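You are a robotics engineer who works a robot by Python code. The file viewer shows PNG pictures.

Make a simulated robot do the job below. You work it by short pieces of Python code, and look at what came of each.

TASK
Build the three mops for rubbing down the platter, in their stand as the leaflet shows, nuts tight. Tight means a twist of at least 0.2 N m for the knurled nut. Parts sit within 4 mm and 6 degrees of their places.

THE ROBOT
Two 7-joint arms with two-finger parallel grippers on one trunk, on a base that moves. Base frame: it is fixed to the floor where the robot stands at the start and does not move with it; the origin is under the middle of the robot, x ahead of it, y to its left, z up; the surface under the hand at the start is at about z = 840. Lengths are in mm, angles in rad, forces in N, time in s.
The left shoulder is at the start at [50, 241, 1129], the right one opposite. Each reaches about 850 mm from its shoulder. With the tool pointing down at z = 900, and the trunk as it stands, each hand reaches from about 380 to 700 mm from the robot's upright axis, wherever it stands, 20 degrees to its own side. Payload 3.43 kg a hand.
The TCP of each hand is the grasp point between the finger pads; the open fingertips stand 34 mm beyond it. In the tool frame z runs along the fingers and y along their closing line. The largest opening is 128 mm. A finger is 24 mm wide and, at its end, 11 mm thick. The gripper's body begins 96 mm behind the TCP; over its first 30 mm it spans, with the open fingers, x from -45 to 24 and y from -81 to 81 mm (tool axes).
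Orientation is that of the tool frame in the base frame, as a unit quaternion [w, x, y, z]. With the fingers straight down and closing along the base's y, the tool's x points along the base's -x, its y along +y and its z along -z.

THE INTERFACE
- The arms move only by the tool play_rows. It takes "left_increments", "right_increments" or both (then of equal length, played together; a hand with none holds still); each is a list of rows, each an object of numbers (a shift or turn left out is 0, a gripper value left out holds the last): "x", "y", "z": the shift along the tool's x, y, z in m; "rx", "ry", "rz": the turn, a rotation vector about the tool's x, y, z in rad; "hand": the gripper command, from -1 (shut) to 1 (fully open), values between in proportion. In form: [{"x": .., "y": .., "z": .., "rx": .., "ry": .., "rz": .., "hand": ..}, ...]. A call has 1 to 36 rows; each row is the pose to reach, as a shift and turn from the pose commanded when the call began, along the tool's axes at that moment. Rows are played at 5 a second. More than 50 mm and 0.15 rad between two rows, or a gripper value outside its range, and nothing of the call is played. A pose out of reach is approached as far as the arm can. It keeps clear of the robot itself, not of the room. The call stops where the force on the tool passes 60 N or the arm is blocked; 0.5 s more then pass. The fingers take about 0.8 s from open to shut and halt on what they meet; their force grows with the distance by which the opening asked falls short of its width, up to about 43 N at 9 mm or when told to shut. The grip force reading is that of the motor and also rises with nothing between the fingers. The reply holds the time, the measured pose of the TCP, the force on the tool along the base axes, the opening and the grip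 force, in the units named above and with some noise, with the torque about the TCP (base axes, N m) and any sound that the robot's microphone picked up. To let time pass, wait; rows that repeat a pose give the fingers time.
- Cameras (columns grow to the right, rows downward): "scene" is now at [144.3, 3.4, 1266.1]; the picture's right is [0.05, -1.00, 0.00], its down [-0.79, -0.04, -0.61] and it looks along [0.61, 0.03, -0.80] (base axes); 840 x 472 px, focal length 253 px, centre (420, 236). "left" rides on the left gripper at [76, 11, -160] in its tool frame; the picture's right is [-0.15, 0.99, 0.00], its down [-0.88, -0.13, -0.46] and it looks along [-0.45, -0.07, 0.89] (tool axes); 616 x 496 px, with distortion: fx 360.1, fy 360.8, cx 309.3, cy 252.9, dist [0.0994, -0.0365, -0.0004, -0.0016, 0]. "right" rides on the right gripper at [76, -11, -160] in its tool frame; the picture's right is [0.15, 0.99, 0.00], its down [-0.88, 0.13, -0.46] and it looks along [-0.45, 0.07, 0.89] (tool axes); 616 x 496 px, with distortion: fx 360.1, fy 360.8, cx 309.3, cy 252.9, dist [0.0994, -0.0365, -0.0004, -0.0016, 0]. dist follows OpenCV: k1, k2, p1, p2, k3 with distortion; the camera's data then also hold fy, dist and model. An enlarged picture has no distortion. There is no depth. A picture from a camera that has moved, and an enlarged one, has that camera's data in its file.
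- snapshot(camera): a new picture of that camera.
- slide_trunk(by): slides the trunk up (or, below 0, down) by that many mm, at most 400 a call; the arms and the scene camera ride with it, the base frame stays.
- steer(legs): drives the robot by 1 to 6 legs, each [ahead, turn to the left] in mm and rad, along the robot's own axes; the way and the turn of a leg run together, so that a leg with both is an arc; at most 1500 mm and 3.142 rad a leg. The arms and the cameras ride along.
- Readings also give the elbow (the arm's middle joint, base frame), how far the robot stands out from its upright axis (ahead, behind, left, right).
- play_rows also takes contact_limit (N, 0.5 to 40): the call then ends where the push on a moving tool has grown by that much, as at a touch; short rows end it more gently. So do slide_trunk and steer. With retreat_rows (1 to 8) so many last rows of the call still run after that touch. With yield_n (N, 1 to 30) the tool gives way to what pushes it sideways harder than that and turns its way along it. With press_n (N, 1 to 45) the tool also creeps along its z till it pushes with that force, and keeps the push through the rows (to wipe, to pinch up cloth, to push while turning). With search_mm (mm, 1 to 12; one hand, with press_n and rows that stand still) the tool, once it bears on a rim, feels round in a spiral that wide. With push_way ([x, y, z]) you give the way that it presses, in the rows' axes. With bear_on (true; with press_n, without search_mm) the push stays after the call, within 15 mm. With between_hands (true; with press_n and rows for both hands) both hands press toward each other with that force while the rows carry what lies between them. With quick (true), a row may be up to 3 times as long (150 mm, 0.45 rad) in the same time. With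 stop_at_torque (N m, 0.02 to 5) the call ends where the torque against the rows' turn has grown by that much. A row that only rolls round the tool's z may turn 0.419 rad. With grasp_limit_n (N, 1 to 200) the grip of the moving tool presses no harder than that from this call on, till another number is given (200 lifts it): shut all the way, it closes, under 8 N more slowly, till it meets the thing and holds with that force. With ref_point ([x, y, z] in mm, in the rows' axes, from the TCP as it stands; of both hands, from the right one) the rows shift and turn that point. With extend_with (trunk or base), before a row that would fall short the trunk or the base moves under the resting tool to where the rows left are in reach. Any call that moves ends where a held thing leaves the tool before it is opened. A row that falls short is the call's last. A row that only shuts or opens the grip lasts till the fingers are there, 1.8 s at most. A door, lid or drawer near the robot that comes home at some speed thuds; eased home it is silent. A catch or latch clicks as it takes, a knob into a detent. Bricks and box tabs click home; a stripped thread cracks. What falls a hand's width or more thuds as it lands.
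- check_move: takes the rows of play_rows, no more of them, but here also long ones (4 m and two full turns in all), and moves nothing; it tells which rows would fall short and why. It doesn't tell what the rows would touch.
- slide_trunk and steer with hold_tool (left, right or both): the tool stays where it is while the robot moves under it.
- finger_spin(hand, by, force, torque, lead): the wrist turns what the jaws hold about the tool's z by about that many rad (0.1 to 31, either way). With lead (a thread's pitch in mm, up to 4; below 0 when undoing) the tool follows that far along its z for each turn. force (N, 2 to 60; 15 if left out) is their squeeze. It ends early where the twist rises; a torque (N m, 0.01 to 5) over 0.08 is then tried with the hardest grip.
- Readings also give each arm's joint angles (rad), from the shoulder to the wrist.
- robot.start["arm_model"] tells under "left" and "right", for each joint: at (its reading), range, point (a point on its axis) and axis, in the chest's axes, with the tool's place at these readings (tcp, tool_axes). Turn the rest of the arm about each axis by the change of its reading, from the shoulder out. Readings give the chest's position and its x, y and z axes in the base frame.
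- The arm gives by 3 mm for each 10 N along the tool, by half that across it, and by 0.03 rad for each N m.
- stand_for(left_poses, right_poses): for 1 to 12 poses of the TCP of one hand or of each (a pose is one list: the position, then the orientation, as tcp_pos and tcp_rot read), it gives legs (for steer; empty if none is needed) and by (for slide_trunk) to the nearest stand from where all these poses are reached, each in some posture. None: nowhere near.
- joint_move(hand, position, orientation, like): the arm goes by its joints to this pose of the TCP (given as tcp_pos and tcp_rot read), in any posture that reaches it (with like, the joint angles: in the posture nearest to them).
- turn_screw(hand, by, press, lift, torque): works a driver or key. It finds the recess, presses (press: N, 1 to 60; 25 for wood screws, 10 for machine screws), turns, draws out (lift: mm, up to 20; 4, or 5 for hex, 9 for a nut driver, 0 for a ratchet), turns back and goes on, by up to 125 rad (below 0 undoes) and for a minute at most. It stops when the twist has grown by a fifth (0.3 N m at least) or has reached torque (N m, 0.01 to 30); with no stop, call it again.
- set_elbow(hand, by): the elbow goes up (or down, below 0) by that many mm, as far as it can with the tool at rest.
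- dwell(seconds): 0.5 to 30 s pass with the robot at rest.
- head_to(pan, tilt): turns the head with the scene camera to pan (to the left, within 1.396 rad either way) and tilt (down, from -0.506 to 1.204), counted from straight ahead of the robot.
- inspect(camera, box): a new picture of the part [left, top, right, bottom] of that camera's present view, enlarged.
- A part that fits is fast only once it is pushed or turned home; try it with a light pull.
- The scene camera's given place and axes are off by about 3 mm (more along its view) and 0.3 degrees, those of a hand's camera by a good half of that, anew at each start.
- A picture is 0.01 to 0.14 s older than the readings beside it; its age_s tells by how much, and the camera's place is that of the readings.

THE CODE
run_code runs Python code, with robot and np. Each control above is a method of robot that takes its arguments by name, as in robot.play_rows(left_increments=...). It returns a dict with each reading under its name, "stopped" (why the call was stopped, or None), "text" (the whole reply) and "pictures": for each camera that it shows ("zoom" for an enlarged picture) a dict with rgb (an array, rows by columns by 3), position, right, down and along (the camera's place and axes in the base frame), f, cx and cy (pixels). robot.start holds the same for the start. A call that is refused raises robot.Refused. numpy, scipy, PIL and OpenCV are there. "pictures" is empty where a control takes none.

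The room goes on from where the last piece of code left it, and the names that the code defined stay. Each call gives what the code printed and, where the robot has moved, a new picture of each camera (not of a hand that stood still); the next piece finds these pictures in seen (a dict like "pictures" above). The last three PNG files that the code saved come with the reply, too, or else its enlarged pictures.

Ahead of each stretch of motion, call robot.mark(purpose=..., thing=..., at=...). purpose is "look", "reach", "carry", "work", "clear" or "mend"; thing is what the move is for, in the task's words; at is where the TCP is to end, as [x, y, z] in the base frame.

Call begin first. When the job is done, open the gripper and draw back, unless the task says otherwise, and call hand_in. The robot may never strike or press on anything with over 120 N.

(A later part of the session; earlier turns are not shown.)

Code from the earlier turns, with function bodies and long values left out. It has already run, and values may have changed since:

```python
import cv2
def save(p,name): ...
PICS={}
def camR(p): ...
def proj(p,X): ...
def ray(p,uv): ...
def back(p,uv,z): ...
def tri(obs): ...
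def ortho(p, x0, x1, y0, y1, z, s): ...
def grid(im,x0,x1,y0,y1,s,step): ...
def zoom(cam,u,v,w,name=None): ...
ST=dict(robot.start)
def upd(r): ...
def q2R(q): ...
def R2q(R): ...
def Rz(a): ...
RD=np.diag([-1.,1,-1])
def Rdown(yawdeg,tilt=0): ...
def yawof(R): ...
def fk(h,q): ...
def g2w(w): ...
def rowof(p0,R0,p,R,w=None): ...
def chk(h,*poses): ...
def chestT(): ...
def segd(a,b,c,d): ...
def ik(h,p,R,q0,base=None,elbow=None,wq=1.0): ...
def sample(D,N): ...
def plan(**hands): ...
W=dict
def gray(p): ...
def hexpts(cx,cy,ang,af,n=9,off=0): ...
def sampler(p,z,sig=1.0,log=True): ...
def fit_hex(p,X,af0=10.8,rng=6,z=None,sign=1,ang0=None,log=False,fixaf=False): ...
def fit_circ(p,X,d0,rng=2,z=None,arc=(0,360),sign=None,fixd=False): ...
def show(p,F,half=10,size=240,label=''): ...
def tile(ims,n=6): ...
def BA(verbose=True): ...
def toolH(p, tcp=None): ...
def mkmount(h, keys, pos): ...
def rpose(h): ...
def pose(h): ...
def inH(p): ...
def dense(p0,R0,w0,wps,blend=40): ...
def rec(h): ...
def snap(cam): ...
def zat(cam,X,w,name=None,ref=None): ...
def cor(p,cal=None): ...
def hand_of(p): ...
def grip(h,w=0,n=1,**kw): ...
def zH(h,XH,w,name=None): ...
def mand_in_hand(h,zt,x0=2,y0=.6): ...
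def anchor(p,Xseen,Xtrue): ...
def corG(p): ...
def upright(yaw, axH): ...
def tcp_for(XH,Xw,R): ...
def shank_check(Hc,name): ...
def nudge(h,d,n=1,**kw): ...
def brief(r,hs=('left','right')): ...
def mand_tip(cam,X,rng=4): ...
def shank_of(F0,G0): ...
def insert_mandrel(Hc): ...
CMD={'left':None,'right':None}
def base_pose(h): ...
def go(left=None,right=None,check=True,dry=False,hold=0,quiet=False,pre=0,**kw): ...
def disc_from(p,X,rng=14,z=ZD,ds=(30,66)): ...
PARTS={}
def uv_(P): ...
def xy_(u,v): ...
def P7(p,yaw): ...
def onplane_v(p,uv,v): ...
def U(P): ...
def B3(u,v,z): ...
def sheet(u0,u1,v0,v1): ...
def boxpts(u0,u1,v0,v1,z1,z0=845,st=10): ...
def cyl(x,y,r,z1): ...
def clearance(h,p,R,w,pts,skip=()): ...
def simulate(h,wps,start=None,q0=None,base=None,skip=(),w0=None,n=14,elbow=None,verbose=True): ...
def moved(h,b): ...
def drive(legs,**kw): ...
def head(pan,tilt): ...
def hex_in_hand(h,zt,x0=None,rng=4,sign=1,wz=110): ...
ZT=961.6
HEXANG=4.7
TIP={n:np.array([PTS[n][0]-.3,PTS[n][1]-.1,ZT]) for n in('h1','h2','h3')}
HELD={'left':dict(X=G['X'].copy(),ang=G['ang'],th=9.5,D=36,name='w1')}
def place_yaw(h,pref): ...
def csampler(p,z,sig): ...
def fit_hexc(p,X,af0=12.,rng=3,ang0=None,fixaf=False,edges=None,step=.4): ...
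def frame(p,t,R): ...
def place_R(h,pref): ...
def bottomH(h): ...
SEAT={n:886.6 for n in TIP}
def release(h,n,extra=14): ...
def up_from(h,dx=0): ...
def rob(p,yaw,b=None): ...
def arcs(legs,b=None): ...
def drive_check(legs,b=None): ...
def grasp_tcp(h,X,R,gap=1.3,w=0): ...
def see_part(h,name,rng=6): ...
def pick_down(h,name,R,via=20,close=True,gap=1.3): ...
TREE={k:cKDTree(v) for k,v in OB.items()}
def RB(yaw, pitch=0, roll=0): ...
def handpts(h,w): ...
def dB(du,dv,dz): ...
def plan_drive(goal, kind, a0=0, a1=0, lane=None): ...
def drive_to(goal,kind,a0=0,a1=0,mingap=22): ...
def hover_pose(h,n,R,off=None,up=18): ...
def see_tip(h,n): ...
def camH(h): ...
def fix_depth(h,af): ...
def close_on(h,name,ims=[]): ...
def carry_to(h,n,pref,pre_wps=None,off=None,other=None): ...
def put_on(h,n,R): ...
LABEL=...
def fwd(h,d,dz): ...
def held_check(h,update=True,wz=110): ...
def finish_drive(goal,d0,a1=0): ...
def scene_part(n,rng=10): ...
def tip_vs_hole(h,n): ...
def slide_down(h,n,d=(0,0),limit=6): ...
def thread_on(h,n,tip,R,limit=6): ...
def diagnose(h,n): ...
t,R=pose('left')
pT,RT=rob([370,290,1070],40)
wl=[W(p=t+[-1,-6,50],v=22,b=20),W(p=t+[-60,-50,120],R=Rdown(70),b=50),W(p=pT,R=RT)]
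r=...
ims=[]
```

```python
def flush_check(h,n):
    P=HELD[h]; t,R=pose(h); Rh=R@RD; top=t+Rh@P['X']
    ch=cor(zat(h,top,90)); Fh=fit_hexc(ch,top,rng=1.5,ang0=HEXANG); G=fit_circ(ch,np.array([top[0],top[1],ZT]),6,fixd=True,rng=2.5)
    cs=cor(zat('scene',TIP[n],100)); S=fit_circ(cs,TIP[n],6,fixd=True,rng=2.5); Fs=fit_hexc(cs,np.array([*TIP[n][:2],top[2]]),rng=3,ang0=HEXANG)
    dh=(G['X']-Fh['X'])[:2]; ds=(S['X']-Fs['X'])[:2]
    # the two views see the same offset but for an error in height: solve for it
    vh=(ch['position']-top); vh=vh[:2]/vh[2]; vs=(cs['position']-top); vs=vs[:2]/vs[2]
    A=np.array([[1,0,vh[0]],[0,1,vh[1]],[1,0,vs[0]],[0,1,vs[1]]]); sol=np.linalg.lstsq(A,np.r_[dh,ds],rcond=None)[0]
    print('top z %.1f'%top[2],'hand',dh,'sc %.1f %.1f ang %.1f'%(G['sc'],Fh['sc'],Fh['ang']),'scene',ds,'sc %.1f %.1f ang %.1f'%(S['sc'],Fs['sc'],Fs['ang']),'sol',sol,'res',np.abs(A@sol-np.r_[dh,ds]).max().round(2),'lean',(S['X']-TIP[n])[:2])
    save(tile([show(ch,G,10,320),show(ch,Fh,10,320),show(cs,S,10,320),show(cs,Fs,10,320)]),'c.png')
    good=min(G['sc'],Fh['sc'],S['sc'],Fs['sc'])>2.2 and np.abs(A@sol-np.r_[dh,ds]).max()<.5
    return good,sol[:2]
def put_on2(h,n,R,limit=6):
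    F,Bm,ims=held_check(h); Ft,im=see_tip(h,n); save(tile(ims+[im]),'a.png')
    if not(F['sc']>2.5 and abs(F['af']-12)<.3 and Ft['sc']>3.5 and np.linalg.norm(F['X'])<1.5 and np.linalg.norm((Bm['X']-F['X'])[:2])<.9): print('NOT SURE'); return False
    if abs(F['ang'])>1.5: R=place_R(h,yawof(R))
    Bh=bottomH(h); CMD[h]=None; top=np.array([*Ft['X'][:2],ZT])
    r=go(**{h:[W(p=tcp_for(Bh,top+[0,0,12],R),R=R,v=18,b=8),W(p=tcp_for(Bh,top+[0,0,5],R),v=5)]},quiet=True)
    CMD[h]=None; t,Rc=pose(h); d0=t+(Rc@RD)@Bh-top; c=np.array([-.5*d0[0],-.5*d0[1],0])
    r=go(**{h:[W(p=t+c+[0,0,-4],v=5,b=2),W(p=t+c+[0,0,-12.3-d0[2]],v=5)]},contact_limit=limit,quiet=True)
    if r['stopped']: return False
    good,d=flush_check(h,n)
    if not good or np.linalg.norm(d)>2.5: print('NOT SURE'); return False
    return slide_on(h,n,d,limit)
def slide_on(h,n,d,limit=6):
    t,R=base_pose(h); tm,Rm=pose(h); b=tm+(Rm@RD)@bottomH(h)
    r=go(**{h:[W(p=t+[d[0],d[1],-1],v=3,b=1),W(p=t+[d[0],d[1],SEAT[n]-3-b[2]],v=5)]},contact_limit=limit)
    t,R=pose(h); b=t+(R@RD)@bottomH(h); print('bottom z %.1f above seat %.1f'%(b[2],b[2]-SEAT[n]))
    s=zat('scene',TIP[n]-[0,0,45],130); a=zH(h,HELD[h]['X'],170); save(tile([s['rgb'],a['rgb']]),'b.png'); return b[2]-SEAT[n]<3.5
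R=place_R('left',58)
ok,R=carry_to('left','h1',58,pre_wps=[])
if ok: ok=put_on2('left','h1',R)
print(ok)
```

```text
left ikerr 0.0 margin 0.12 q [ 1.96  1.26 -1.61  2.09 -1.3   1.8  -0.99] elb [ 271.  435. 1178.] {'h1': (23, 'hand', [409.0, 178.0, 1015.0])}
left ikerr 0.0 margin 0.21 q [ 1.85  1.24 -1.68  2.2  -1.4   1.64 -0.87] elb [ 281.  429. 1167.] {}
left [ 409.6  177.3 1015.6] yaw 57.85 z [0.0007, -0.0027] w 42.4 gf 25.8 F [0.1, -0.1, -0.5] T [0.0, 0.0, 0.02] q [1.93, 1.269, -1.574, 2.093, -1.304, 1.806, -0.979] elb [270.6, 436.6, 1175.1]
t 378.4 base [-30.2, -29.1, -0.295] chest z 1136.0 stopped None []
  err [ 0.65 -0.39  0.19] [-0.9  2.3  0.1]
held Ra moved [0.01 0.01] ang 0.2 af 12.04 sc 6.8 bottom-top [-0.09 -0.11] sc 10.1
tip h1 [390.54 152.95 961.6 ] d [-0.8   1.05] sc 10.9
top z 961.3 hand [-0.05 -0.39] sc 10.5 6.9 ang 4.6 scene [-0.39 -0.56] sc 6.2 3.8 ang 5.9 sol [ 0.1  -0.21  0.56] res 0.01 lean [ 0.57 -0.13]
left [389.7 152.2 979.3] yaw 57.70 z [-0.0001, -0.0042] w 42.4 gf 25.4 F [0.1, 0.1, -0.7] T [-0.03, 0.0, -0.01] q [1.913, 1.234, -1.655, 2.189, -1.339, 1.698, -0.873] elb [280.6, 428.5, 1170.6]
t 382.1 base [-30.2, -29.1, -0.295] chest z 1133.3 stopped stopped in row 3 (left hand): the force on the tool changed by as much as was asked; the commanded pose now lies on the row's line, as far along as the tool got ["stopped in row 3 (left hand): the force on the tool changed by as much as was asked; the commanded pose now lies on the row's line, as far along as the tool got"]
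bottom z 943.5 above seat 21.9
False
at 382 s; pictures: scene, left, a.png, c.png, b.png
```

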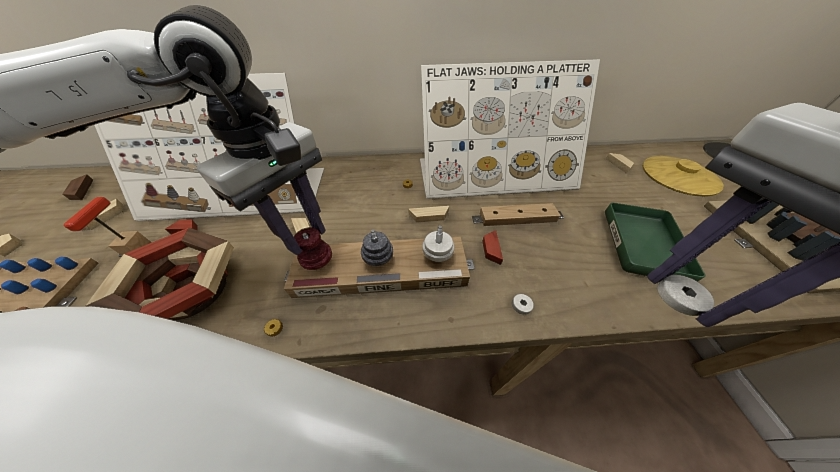

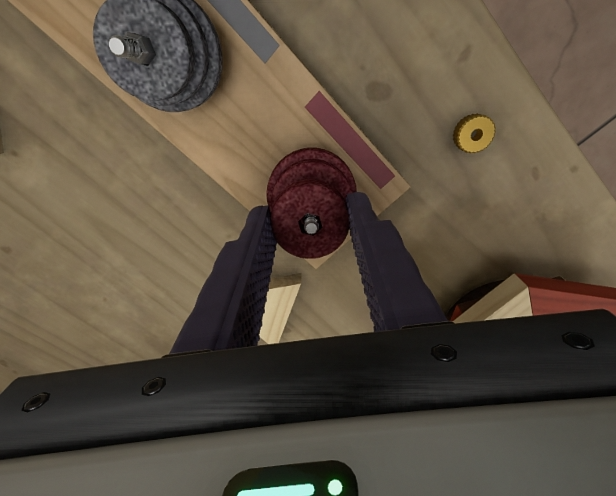

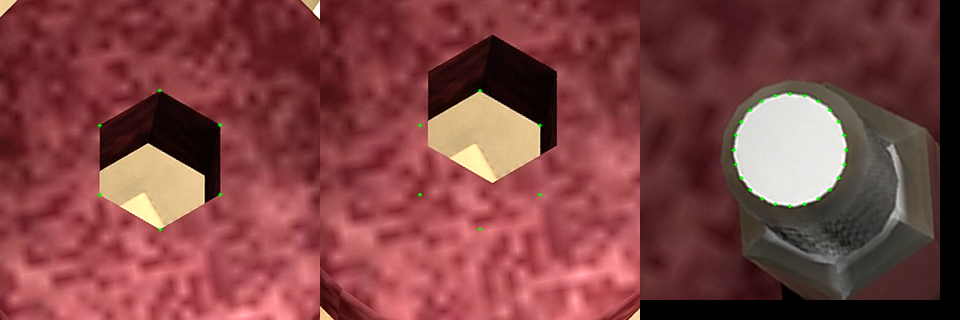

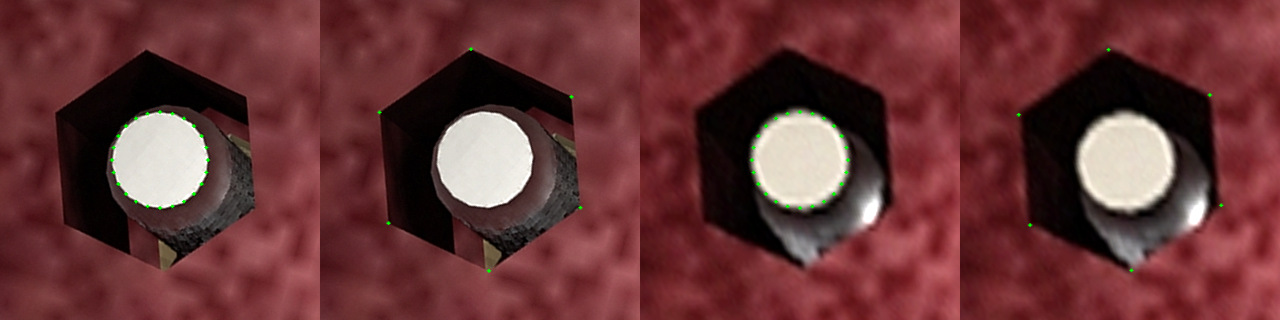

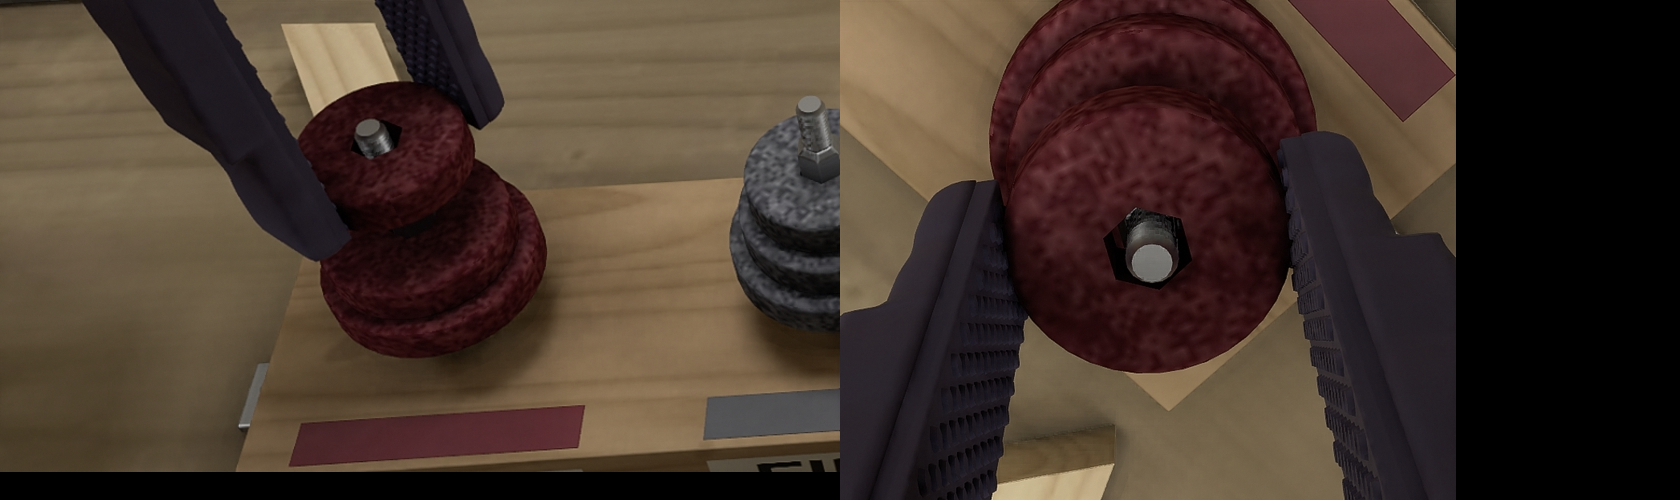

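```python
import PIL.Image as PI
old=np.array(PI.open('a.png'))
d=diagnose('left','h1'); print(d)
print(ST['left_ft_force'], r if False else '')
save(cv2.resize(old[:300,640:940],(900,900),interpolation=cv2.INTER_CUBIC),'b.png')
F,Bm,ims=held_check('left',update=False)
```

```text
tip lean [ 0.91 -0.58] sc 5.2 hand: tip-hole [-0.52  0.34] sc 9.0 6.6 ang 4.6 scene: tip-hole [-0.93  0.16] sc 3.4 hole 3D - axis [ 1.26 -1.13 -4.94]
[-1.26  1.13]
[0.1, 0.1, -0.7] 
held Ra moved [0.02 0.  ] ang -0.3 af 12.03 sc 6.1 bottom-top [-1.19  1.74] sc 4.3
at 382 s; pictures: a.png, b.png
```

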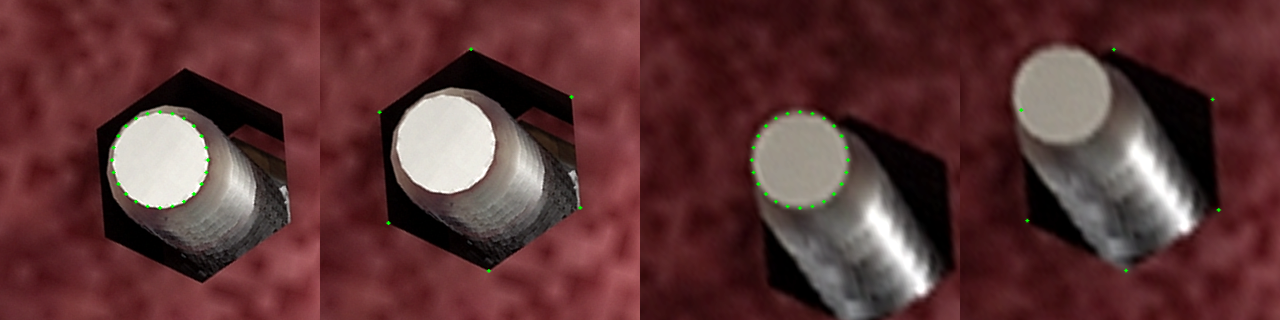

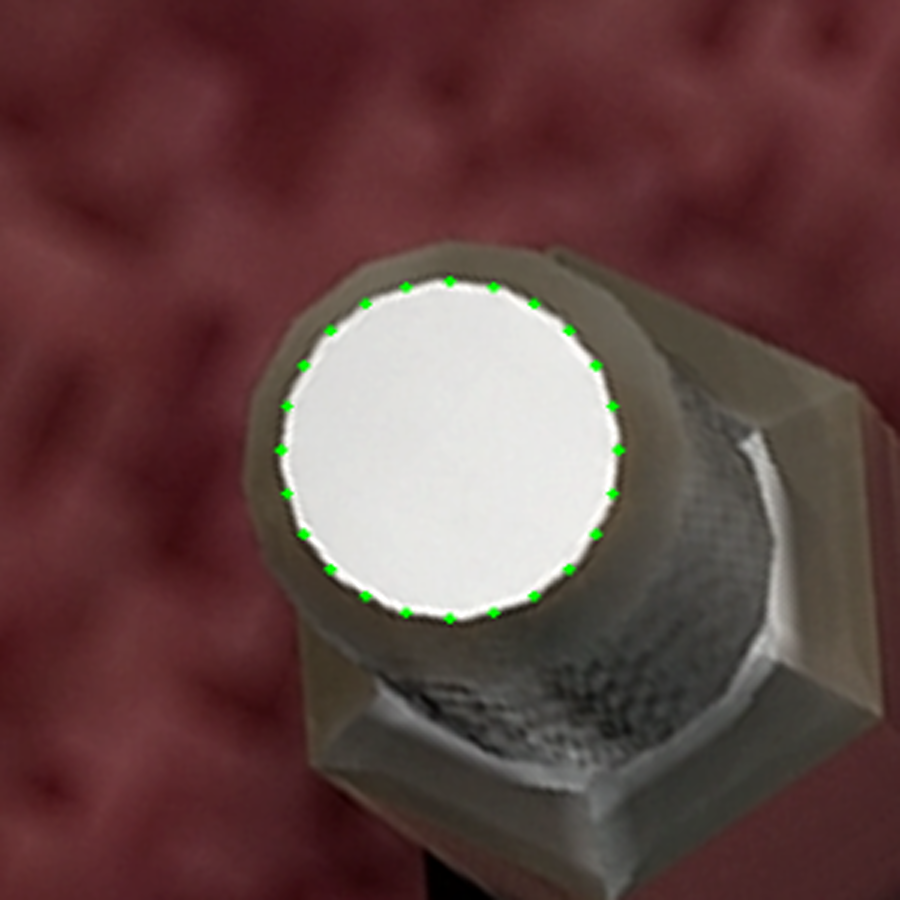

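```python
for n in ('h2','h3'):
    F,im=mand_tip('scene',TIP[n],5); print(n,F['X']-TIP[n],F['sc'])
gap=slide_down('left','h1',(-0.75,0.95),limit=8)
```

```text
h2 [0.15 0.12 0.  ] 4.359296391284921
h3 [0.72 0.02 0.  ] 4.395858379471495
left [390.4 152.3 959. ] yaw 57.79 z [0.0008, -0.002] w 42.4 gf 24.8 F [-0.7, -0.1, 0.5] T [0.02, -0.01, -0.01] q [1.866, 1.25, -1.672, 2.21, -1.389, 1.658, -0.874] elb [278.9, 429.8, 1165.3]
t 384.1 base [-30.2, -29.1, -0.295] chest z 1133.3 stopped stopped in row 6 (left hand): the force on the tool changed by as much as was asked; the commanded pose now lies on the row's line, as far along as the tool got ["stopped in row 6 (left hand): the force on the tool changed by as much as was asked; the commanded pose now lies on the row's line, as far along as the tool got"]
bottom z 923.2 above seat 1.6
at 384 s; pictures: scene, left, b.png
```

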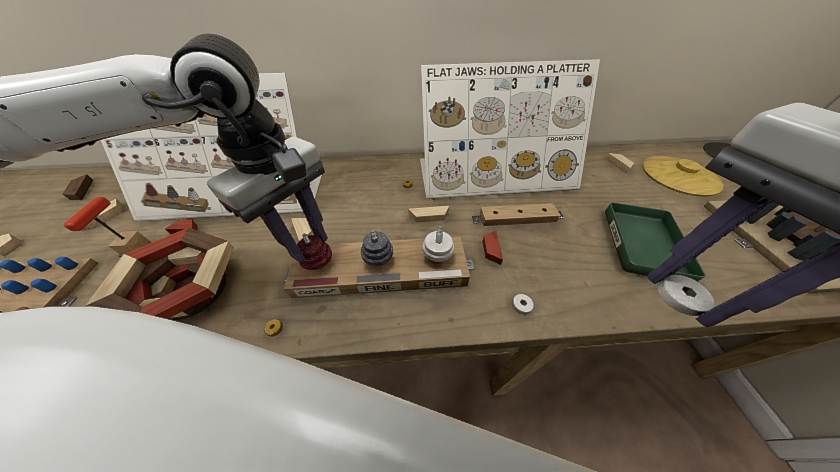

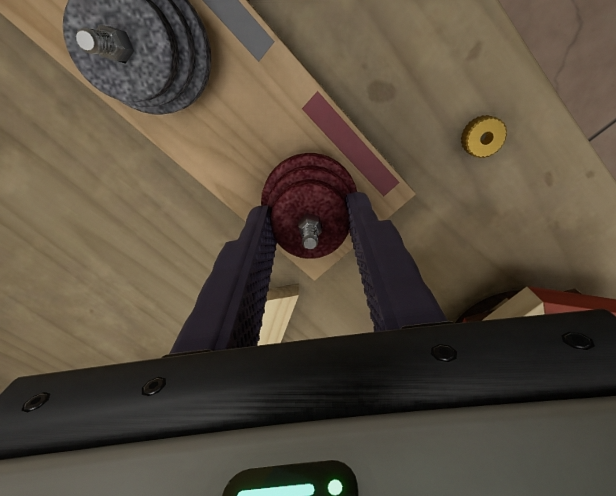

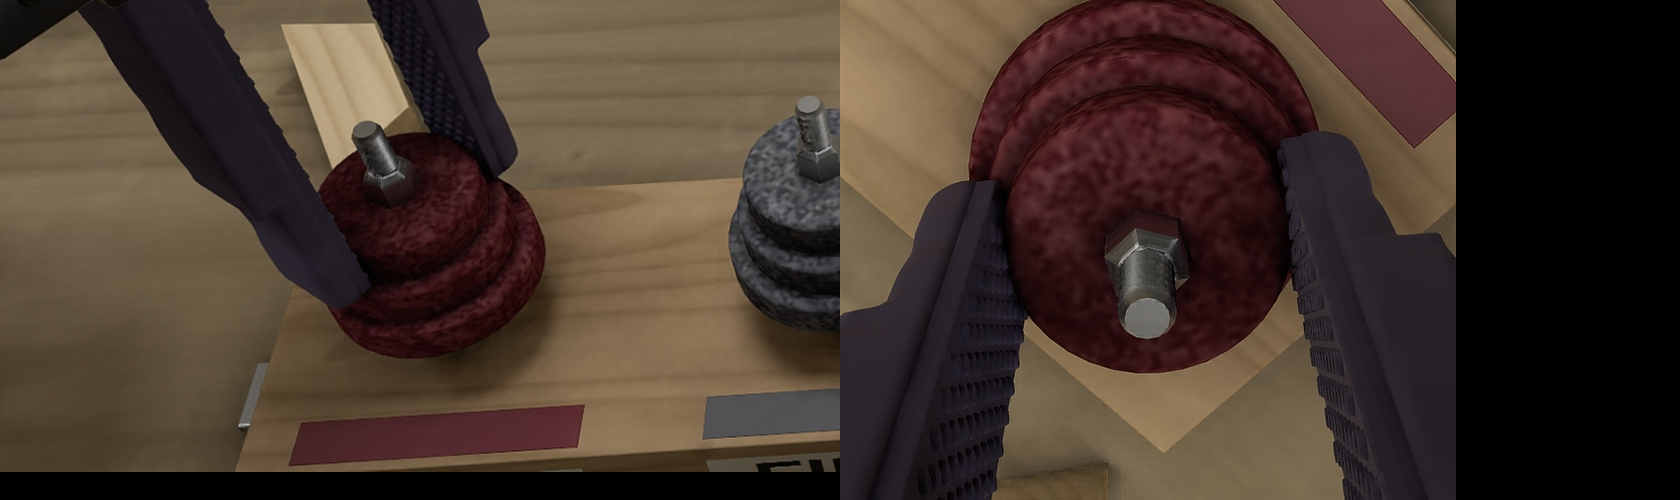

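```python
pT,RT=rob([370,330,1060],50); print(pT,yawof(RT))
robot.mark(purpose='clear',thing='red 44 mm disc',at=pT.round().tolist())
release('left','h1',16)
wl=[up_from('left'),W(p=pT,R=RT,w=60)]
simulate('left',wl,n=12,skip=('h1',))
r=go(left=wl)
print(SEAT)
if r and not r['stopped']:
    ok,R=carry_to('right','h3',-70,pre_wps=[])
    if ok: ok=put_on2('right','h3',R,limit=8)
    print(ok)
```

```text
[ 419.76  179.07 1060.  ] 33.097745043640714
left ikerr 0.0 margin 0.10 q [ 2.01  1.21 -1.54  1.98 -1.23  1.91 -1.44] elb [ 283.  425. 1189.] {'stand': (50, 'hand', [390.0, 152.0, 959.0])}
left [ 419.   179.  1059.4] yaw 33.38 z [0.0037, 0.0019] w 60.3 gf 0.0 F [0.9, 0.5, 0.9] T [0.01, -0.01, 0.0] q [1.979, 1.206, -1.494, 1.981, -1.243, 1.925, -1.424] elb [283.5, 427.0, 1188.0]
t 386.9 base [-30.2, -29.1, -0.295] chest z 1133.3 stopped None []
  err [-0.76 -0.07 -0.6 ] [ 1.9 -3.7  5. ]
{'h1': 934.1, 'h2': 934.1, 'h3': 921.6}
right ikerr 0.0 margin 0.15 q [ 1.82  0.01 -1.52  1.28 -1.34  1.69 -0.93] elb [ 241. -346. 1211.] {'h3': (23, 'hand', [420.0, -107.0, 1015.0])}
right ikerr 0.0 margin 0.32 q [ 1.74 -0.04 -1.59  1.33 -1.4   1.59 -0.84] elb [ 250. -333. 1184.] {}
right [ 418.4 -107.3 1015.3] yaw -70.09 z [-0.0005, 0.0053] w 42.5 gf 25.9 F [-1.0, -0.2, 0.2] T [-0.03, -0.01, 0.02] q [1.854, 0.019, -1.567, 1.286, -1.297, 1.653, -0.932] elb [237.0, -345.7, 1219.7]
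t 389.3 base [-30.2, -29.1, -0.295] chest z 1133.5 stopped None []
  err [-1.62  0.11  0.4 ] [ 2.  -3.3 -1.1]
held Wd moved [ 0.01 -0.01] ang -0.7 af 11.94 sc 9.6 bottom-top [-0.03 -0.05] sc 5.3
tip h3 [409.18 -79.13 961.6 ] d [-0.83 -1.3 ] sc 9.9
top z 962.2 hand [-0.95  0.54] sc 8.8 10.5 ang 3.9 scene [-1.4   2.87] sc 3.2 3.8 ang 1.6 sol [-1.43  1.81 -0.45] res 1.1 lean [-0.06  2.34]
NOT SURE
False
at 392 s; pictures: scene, right, left, a.png, c.png
```

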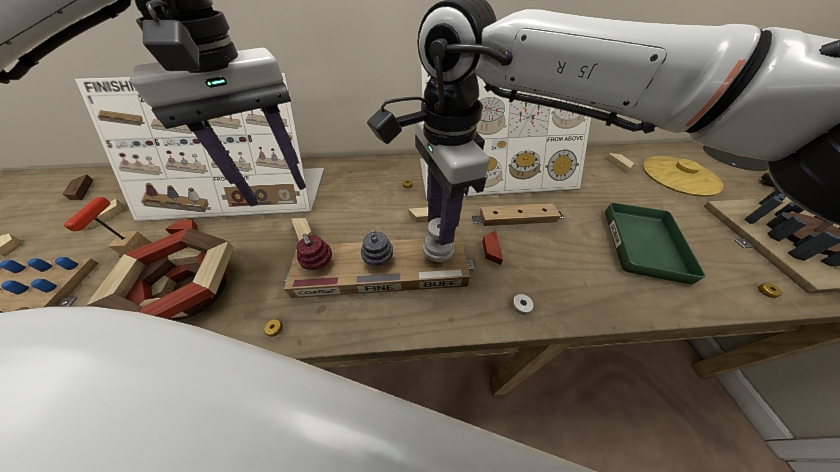

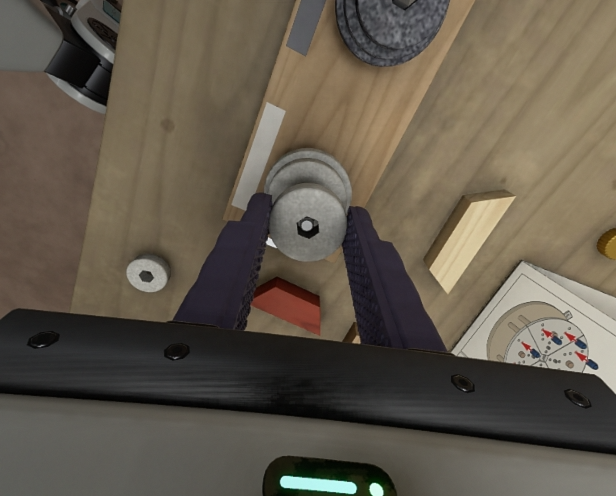

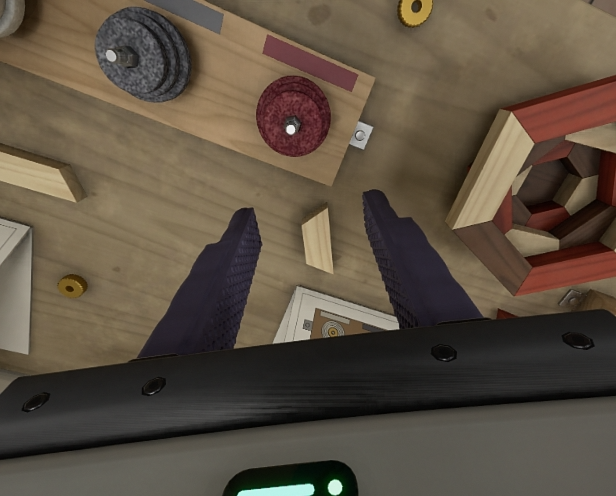

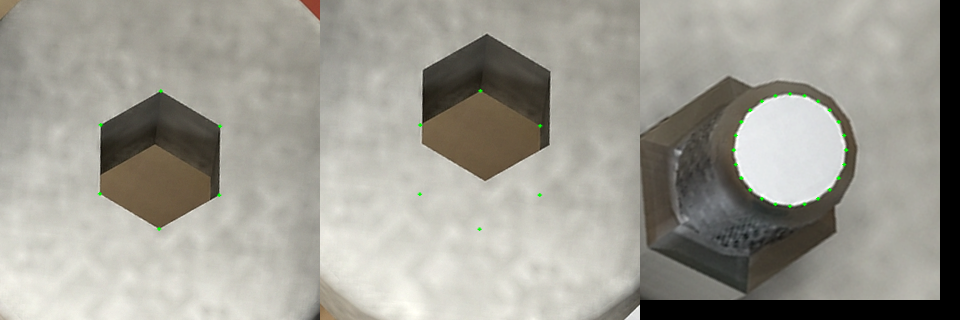

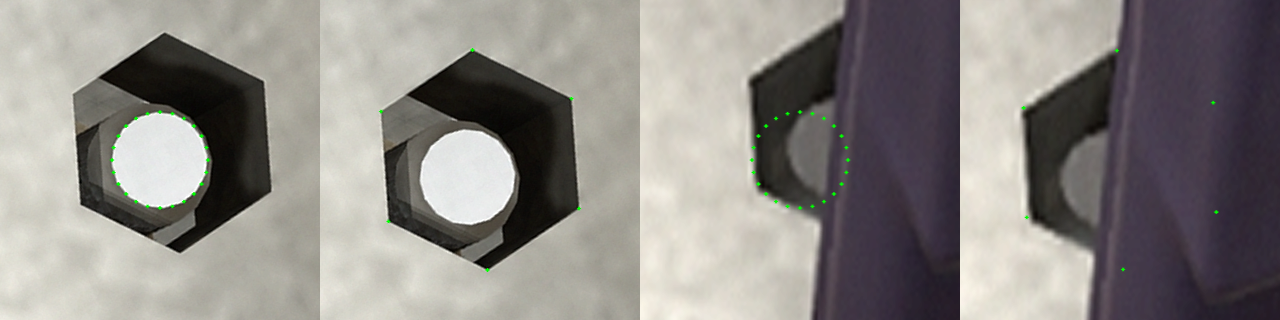

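```python
ok=slide_on('right','h3',(-0.95,0.6),limit=9); print(ok)
```

```text
right [407.8 -78.6 960.3] yaw -70.20 z [-0.0012, 0.0062] w 42.5 gf 25.5 F [0.2, 0.5, 0.1] T [-0.05, 0.03, -0.02] q [1.772, -0.028, -1.623, 1.342, -1.358, 1.557, -0.848] elb [246.6, -335.3, 1192.5]
t 393.7 base [-30.2, -29.1, -0.295] chest z 1133.5 stopped stopped in row 7 (right hand): the force on the tool changed by as much as was asked; the commanded pose now lies on the row's line, as far along as the tool got ["stopped in row 7 (right hand): the force on the tool changed by as much as was asked; the commanded pose now lies on the row's line, as far along as the tool got"]
bottom z 925.0 above seat 3.4
True
at 394 s; pictures: scene, right, b.png
```

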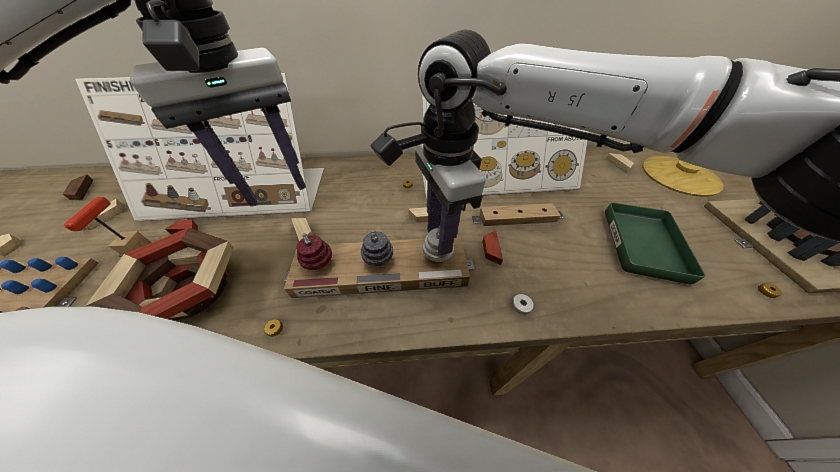

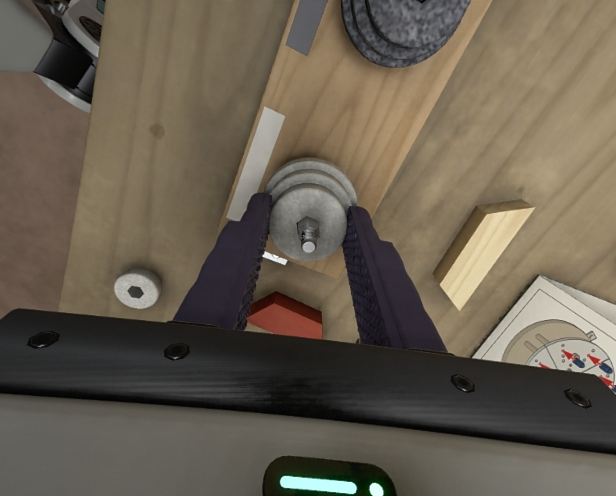

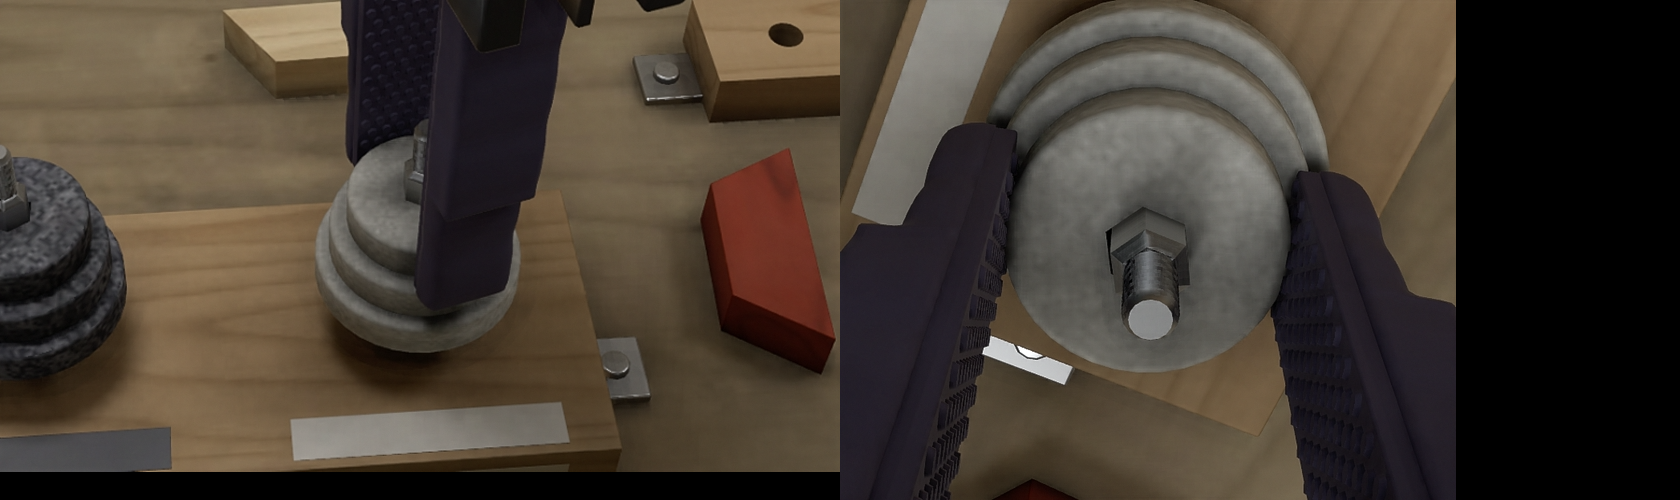

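```python
im=scene_part('Wb'); 
RWb=Rdown(-25); gWb=grasp_tcp('right',PARTS['Wb']['X'],RWb); hv=gWb+Rz(np.radians(-25))@np.array([-3,0,52])
wr=[up_from('right'),W(p=[hv[0]+15,hv[1]+25,1010],R=Rdown(-32),w=60,b=50),W(p=hv,R=RWb,w=60)]
q,st=simulate('right',wr,n=16,skip=('h3',)); simulate('right',[W(p=gWb)],start=st,q0=q,n=4,w0=60)
print(gWb); go(right=wr,dry=True)
save(im,'a.png')
```

```text
Wb {'X': array([ 325.27, -232.13,  851.7 ]), 'ang': 14.97740512008555, 'af': 11.912783255547033, 'sc': 7.421680370968722} [ 305.61 -257.47]
right ikerr 0.0 margin 0.33 q [ 1.68  0.55 -1.59  1.95 -1.48  1.57 -1.6 ] elb [ 169. -490. 1162.] {'stand': (51, 'hand', [408.0, -79.0, 960.0])}
right ikerr 0.0 margin 0.44 q [ 1.59  0.54 -1.66  1.94 -1.59  1.49 -1.6 ] elb [ 171. -490. 1136.] {'stand': (57, 'hand', [324.0, -232.0, 875.0])}
[ 324.07 -232.34  875.  ]
CHECK 11 rows: every row is in reach
at 394 s; pictures: scene, a.png
```

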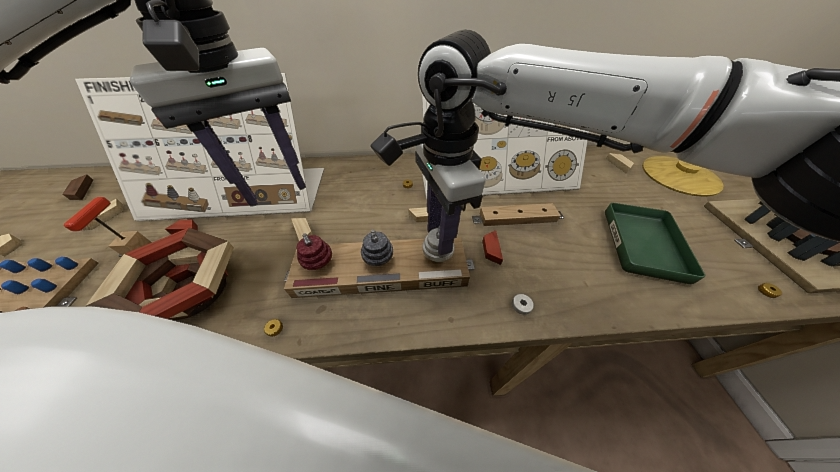

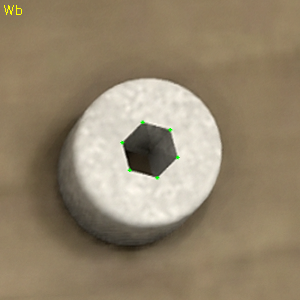

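```python
robot.mark(purpose='clear',thing='white 44 mm disc',at=np.array(wr[0]['p']).round().tolist())
release('right','h3',16)
robot.mark(purpose='reach',thing=LABEL['Wb'],at=gWb.round().tolist())
r=go(right=wr,hold=1)
if r and not r['stopped']: ok=pick_down('right','Wb',RWb); print(ok)
print(SEAT)
```

```text
right [ 322.2 -230.3  927.6] yaw -24.66 z [0.0086, -0.0058] w 60.2 gf 0.0 F [-0.1, 0.6, 0.4] T [0.02, 0.04, 0.01] q [1.682, 0.541, -1.593, 1.946, -1.477, 1.571, -1.6] elb [170.3, -487.6, 1160.7]
t 397.1 base [-30.2, -29.1, -0.295] chest z 1131.4 stopped None []
  err [0.85 0.77 0.6 ] [-5.9 -8.6  6. ]
see Wb [ 323.55 -231.92  851.7 ] d [-1.72  0.21] ang 15.0 af 11.91 sc 8.9
right [ 321.8 -231.3  875.7] yaw -24.78 z [-0.0031, 0.0018] w 60.2 gf 0.1 F [0.1, 0.3, -0.2] T [-0.01, 0.01, -0.02] q [1.588, 0.543, -1.655, 1.943, -1.581, 1.494, -1.604] elb [167.8, -491.6, 1134.2]
t 398.4 base [-30.2, -29.1, -0.295] chest z 1131.4 stopped None []
  err [-0.55  0.83  0.7 ] [1.8 3.1 3.8]
see Wb [ 323.39 -231.6   851.7 ] d [-0.16  0.32] ang 15.0 af 11.92 sc 9.0
in hand [  1.65   0.39 -23.99] overlap 10.0
width 34.7 gf 28.7 F [-0.2, 0.0, 0.2]
held Wb moved [-0.49 -0.12] ang -0.0 af 11.96 sc 8.2 bottom-top [-0.    0.01] sc 5.0
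True
{'h1': 934.1, 'h2': 934.1, 'h3': 934.1}
at 400 s; pictures: scene, right, a.png
```

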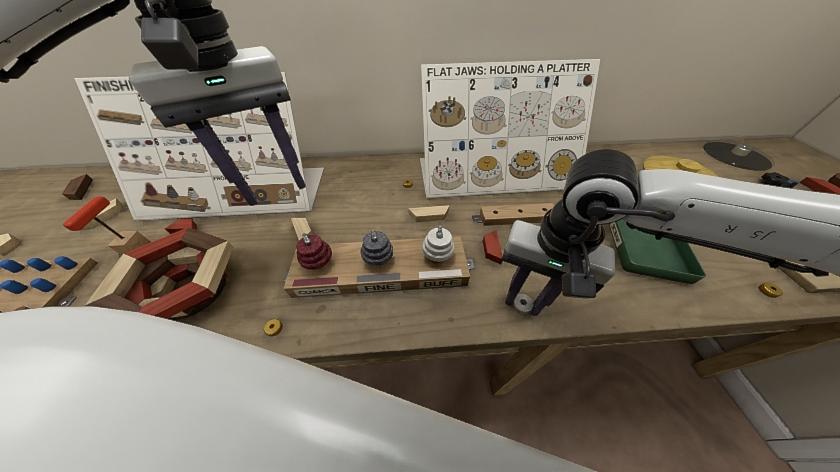

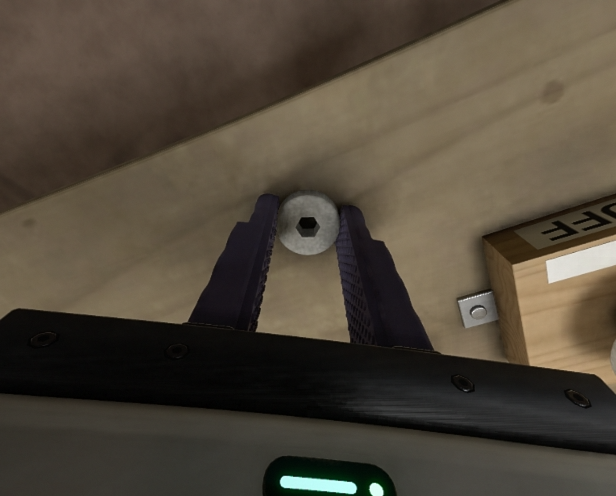

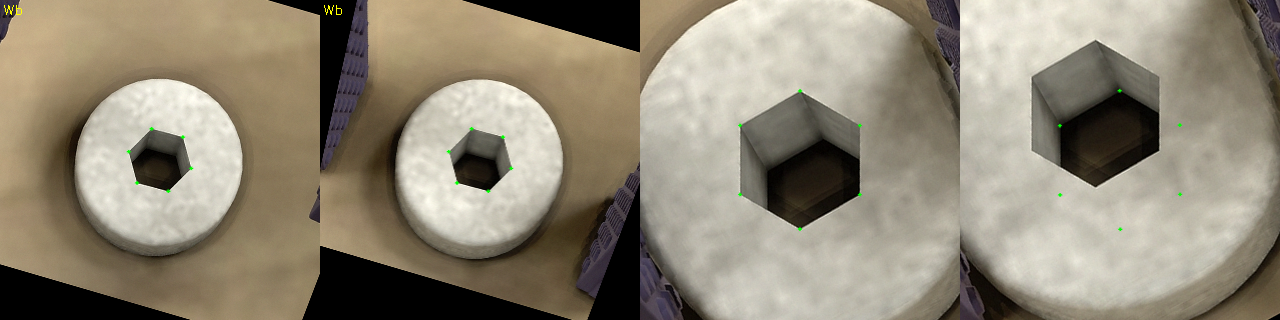

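```python
def flush_check(h,n):
    P=HELD[h]; t,R=pose(h); Rh=R@RD; top=t+Rh@P['X']
    ch=cor(zat(h,top,90)); Fh=fit_hexc(ch,top,rng=1.5,ang0=HEXANG); G=fit_circ(ch,np.array([top[0],top[1],ZT]),6,fixd=True,rng=2.5)
    cs=cor(zat('scene',TIP[n],100)); S=fit_circ(cs,TIP[n],6,fixd=True,rng=2.5); Fs=fit_hexc(cs,np.array([*TIP[n][:2],top[2]]),rng=3,ang0=HEXANG)
    dh=(G['X']-Fh['X'])[:2]; ds=(S['X']-Fs['X'])[:2]
    vh=(ch['position']-top); vh=vh[:2]/vh[2]; vs=(cs['position']-top); vs=vs[:2]/vs[2]
    A=np.array([[1,0,vh[0]],[0,1,vh[1]],[1,0,vs[0]],[0,1,vs[1]]]); sol=np.linalg.lstsq(A,np.r_[dh,ds],rcond=None)[0]; res=np.abs(A@sol-np.r_[dh,ds]).max()
    print('top z %.1f'%top[2],'hand',dh,'sc %.1f %.1f ang %.1f'%(G['sc'],Fh['sc'],Fh['ang']),'scene',ds,'sc %.1f %.1f ang %.1f'%(S['sc'],Fs['sc'],Fs['ang']),'sol',sol,'res %.2f'%res,'lean',(S['X']-TIP[n])[:2])
    save(tile([show(ch,G,10,320),show(ch,Fh,10,320),show(cs,S,10,320),show(cs,Fs,10,320)]),'c.png')
    if min(S['sc'],Fs['sc'])>3.3 and res<.3 and abs(sol[2])<1.5: return min(G['sc'],Fh['sc'])>3.5,sol[:2]
    return min(G['sc'],Fh['sc'])>4.5,dh
R=place_R('right',-35); hp=hover_pose('right','h3',R); t,_=pose('right')
pre=[W(p=t+[0,0,40],v=20,b=25),W(p=[t[0]+45,t[1]+45,hp[2]+4],R=R,b=50)]
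simulate('right',pre+[W(p=hp,R=R)],n=24)
ok,R=carry_to('right','h3',-35,pre_wps=pre)
if ok: ok=put_on2('right','h3',R,limit=9)
print(ok)
```

```text
right ikerr 0.0 margin 0.30 q [ 1.82 -0.05 -1.52  1.17 -1.35  1.7  -1.58] elb [ 244. -325. 1209.] {'h3': (22, 'hand', [432.0, -94.0, 1016.0])}
right ikerr 0.0 margin 0.30 q [ 1.82 -0.05 -1.52  1.17 -1.35  1.7  -1.58] elb [ 244. -325. 1209.] {'h3': (22, 'hand', [432.0, -94.0, 1016.0])}
right ikerr 0.0 margin 0.31 q [ 1.76 -0.04 -1.56  1.32 -1.39  1.62 -1.46] elb [ 248. -331. 1188.] {}
right [ 431.8  -93.5 1015.7] yaw -34.92 z [-0.0029, -0.0016] w 34.7 gf 28.9 F [-0.1, -0.2, -0.1] T [-0.01, -0.03, -0.01] q [1.812, -0.059, -1.515, 1.175, -1.361, 1.703, -1.574] elb [247.5, -322.0, 1208.2]
t 402.6 base [-30.2, -29.1, -0.295] chest z 1133.2 stopped None []
  err [ 0.18  0.42 -0.4 ] [-3.9  0.1  1.9]
held Wb moved [-0.01 -0.  ] ang 0.0 af 11.96 sc 7.9 bottom-top [0.   0.01] sc 6.4
tip h3 [409.7  -79.46 961.6 ] d [-0.31 -1.63] sc 9.9
top z 963.0 hand [-0.87  1.54] sc 7.1 9.3 ang 4.4 scene [-0.81  1.42] sc 4.9 6.2 ang 4.4 sol [-0.89  1.49 -0.08] res 0.06 lean [0.7  0.04]
right [408.3 -77.7 972.9] yaw -35.36 z [-0.0005, 0.0066] w 34.7 gf 28.4 F [-0.1, -0.5, 1.2] T [-0.01, -0.03, 0.02] q [1.747, -0.03, -1.55, 1.337, -1.4, 1.621, -1.447] elb [247.9, -330.9, 1188.4]
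t 406.8 base [-30.2, -29.1, -0.295] chest z 1133.1 stopped stopped in row 5 (right hand): the force on the tool changed by as much as was asked; the commanded pose now lies on the row's line, as far along as the tool got ["stopped in row 5 (right hand): the force on the tool changed by as much as was asked; the commanded pose now lies on the row's line, as far along as the tool got"]
bottom z 936.4 above seat 2.3
True
at 407 s; pictures: scene, right, a.png, c.png, b.png
```

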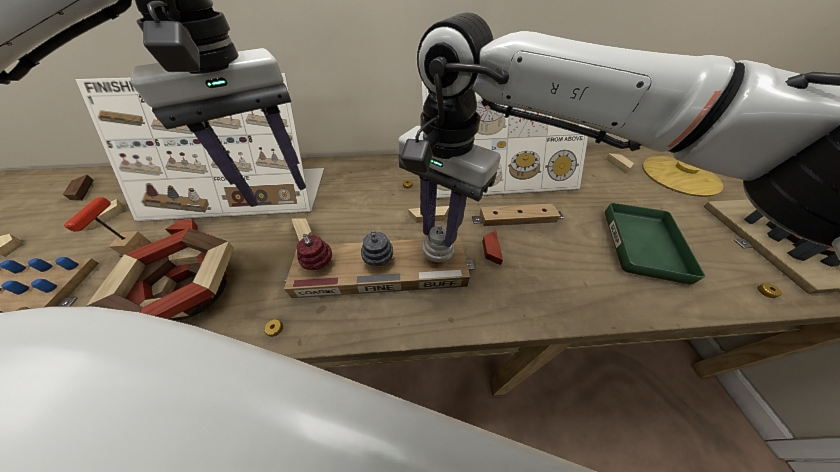

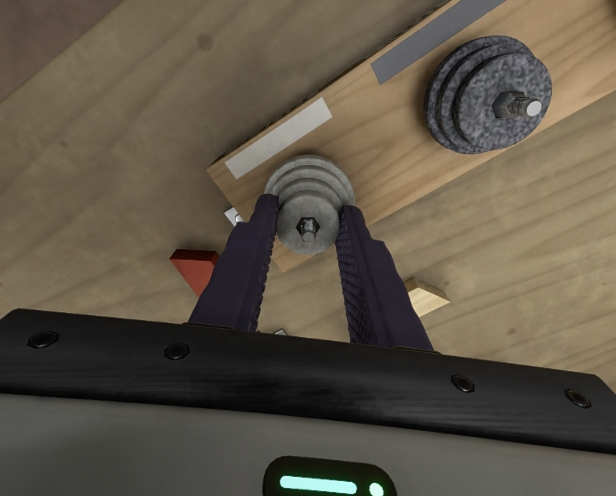

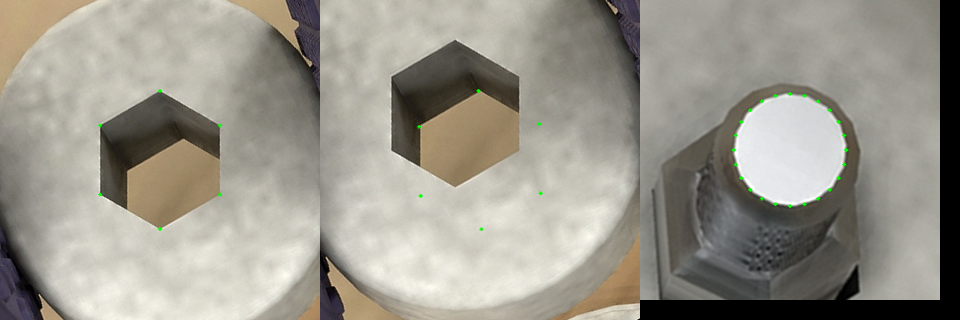

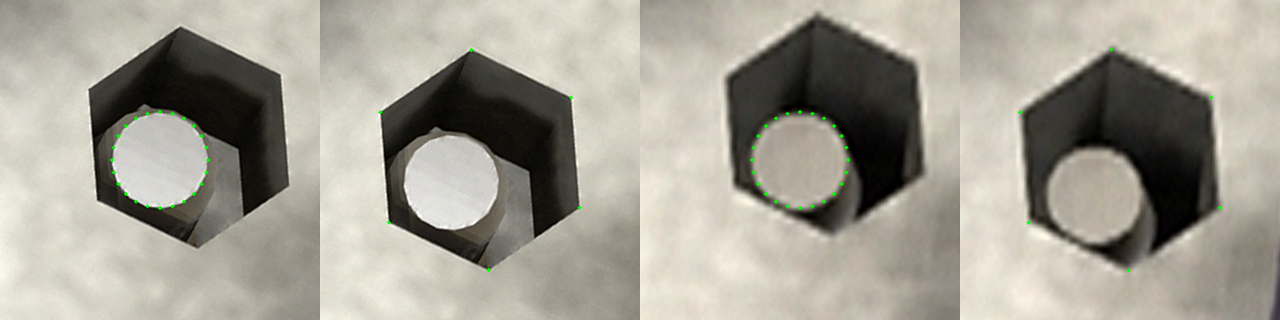

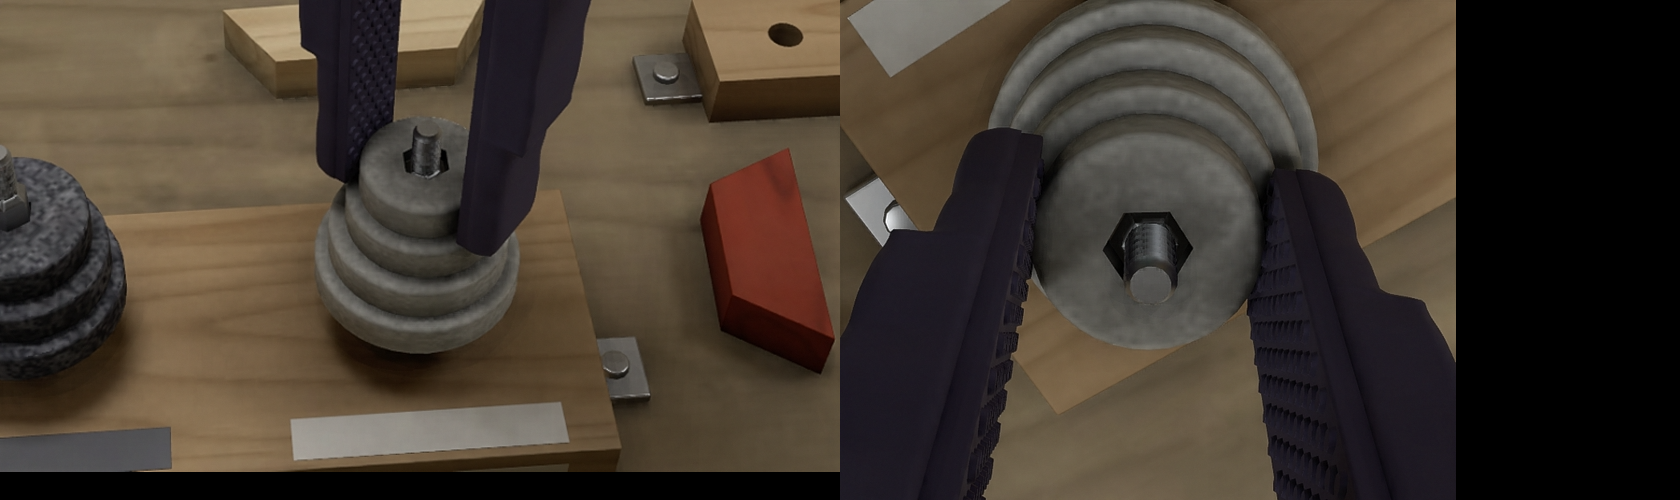

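```python
print({k:(np.round(T.data.min(0)).tolist(),np.round(T.data.max(0)).tolist()) for k,T in TREE.items()})
ims=[]
for k in ('sL2','s16','s14'):
    p=PICS[k]; p.setdefault('cam','scene'); print(k,p['position'])
    ims.append(ortho(cor(p),150,550,400,1150,845,1.5))
save(np.vstack(ims[:2]),'a.png'); save(PICS['sL2']['rgb'],'b.png')
```

```text
{'leafL': ([547.0, 234.0, 843.0], [715.0, 666.0, 1107.0]), 'leafR': ([627.0, -476.0, 843.0], [804.0, -44.0, 1107.0]), 'bowl': ([255.0, 305.0, 845.0], [465.0, 515.0, 912.0]), 'tkey': ([421.0, 526.0, 845.0], [484.0, 635.0, 975.0]), 'jig': ([385.0, -1006.0, 845.0], [591.0, -776.0, 925.0]), 'jigpost': ([478.0, -899.0, 845.0], [490.0, -887.0, 985.0]), 'tray': ([369.0, -651.0, 845.0], [618.0, -453.0, 872.0]), 'pegs': ([211.0, 610.0, 845.0], [421.0, 825.0, 890.0]), 'chuck': ([220.0, 900.0, 845.0], [520.0, 1200.0, 925.0]), 'stand': ([340.0, -136.0, 845.0], [467.0, 208.0, 875.0]), 'h1': ([386.0, 146.0, 845.0], [398.0, 158.0, 962.0]), 'h2': ([395.0, 31.0, 845.0], [407.0, 43.0, 962.0]), 'h3': ([404.0, -84.0, 845.0], [416.0, -72.0, 962.0])}
sL2 [ 130.7   56.5 1279. ]
s16 [ -37.3 -100.8 1280.5]
s14 [ 139.2  -24.2 1274.6]
at 407 s; pictures: a.png, b.png
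```

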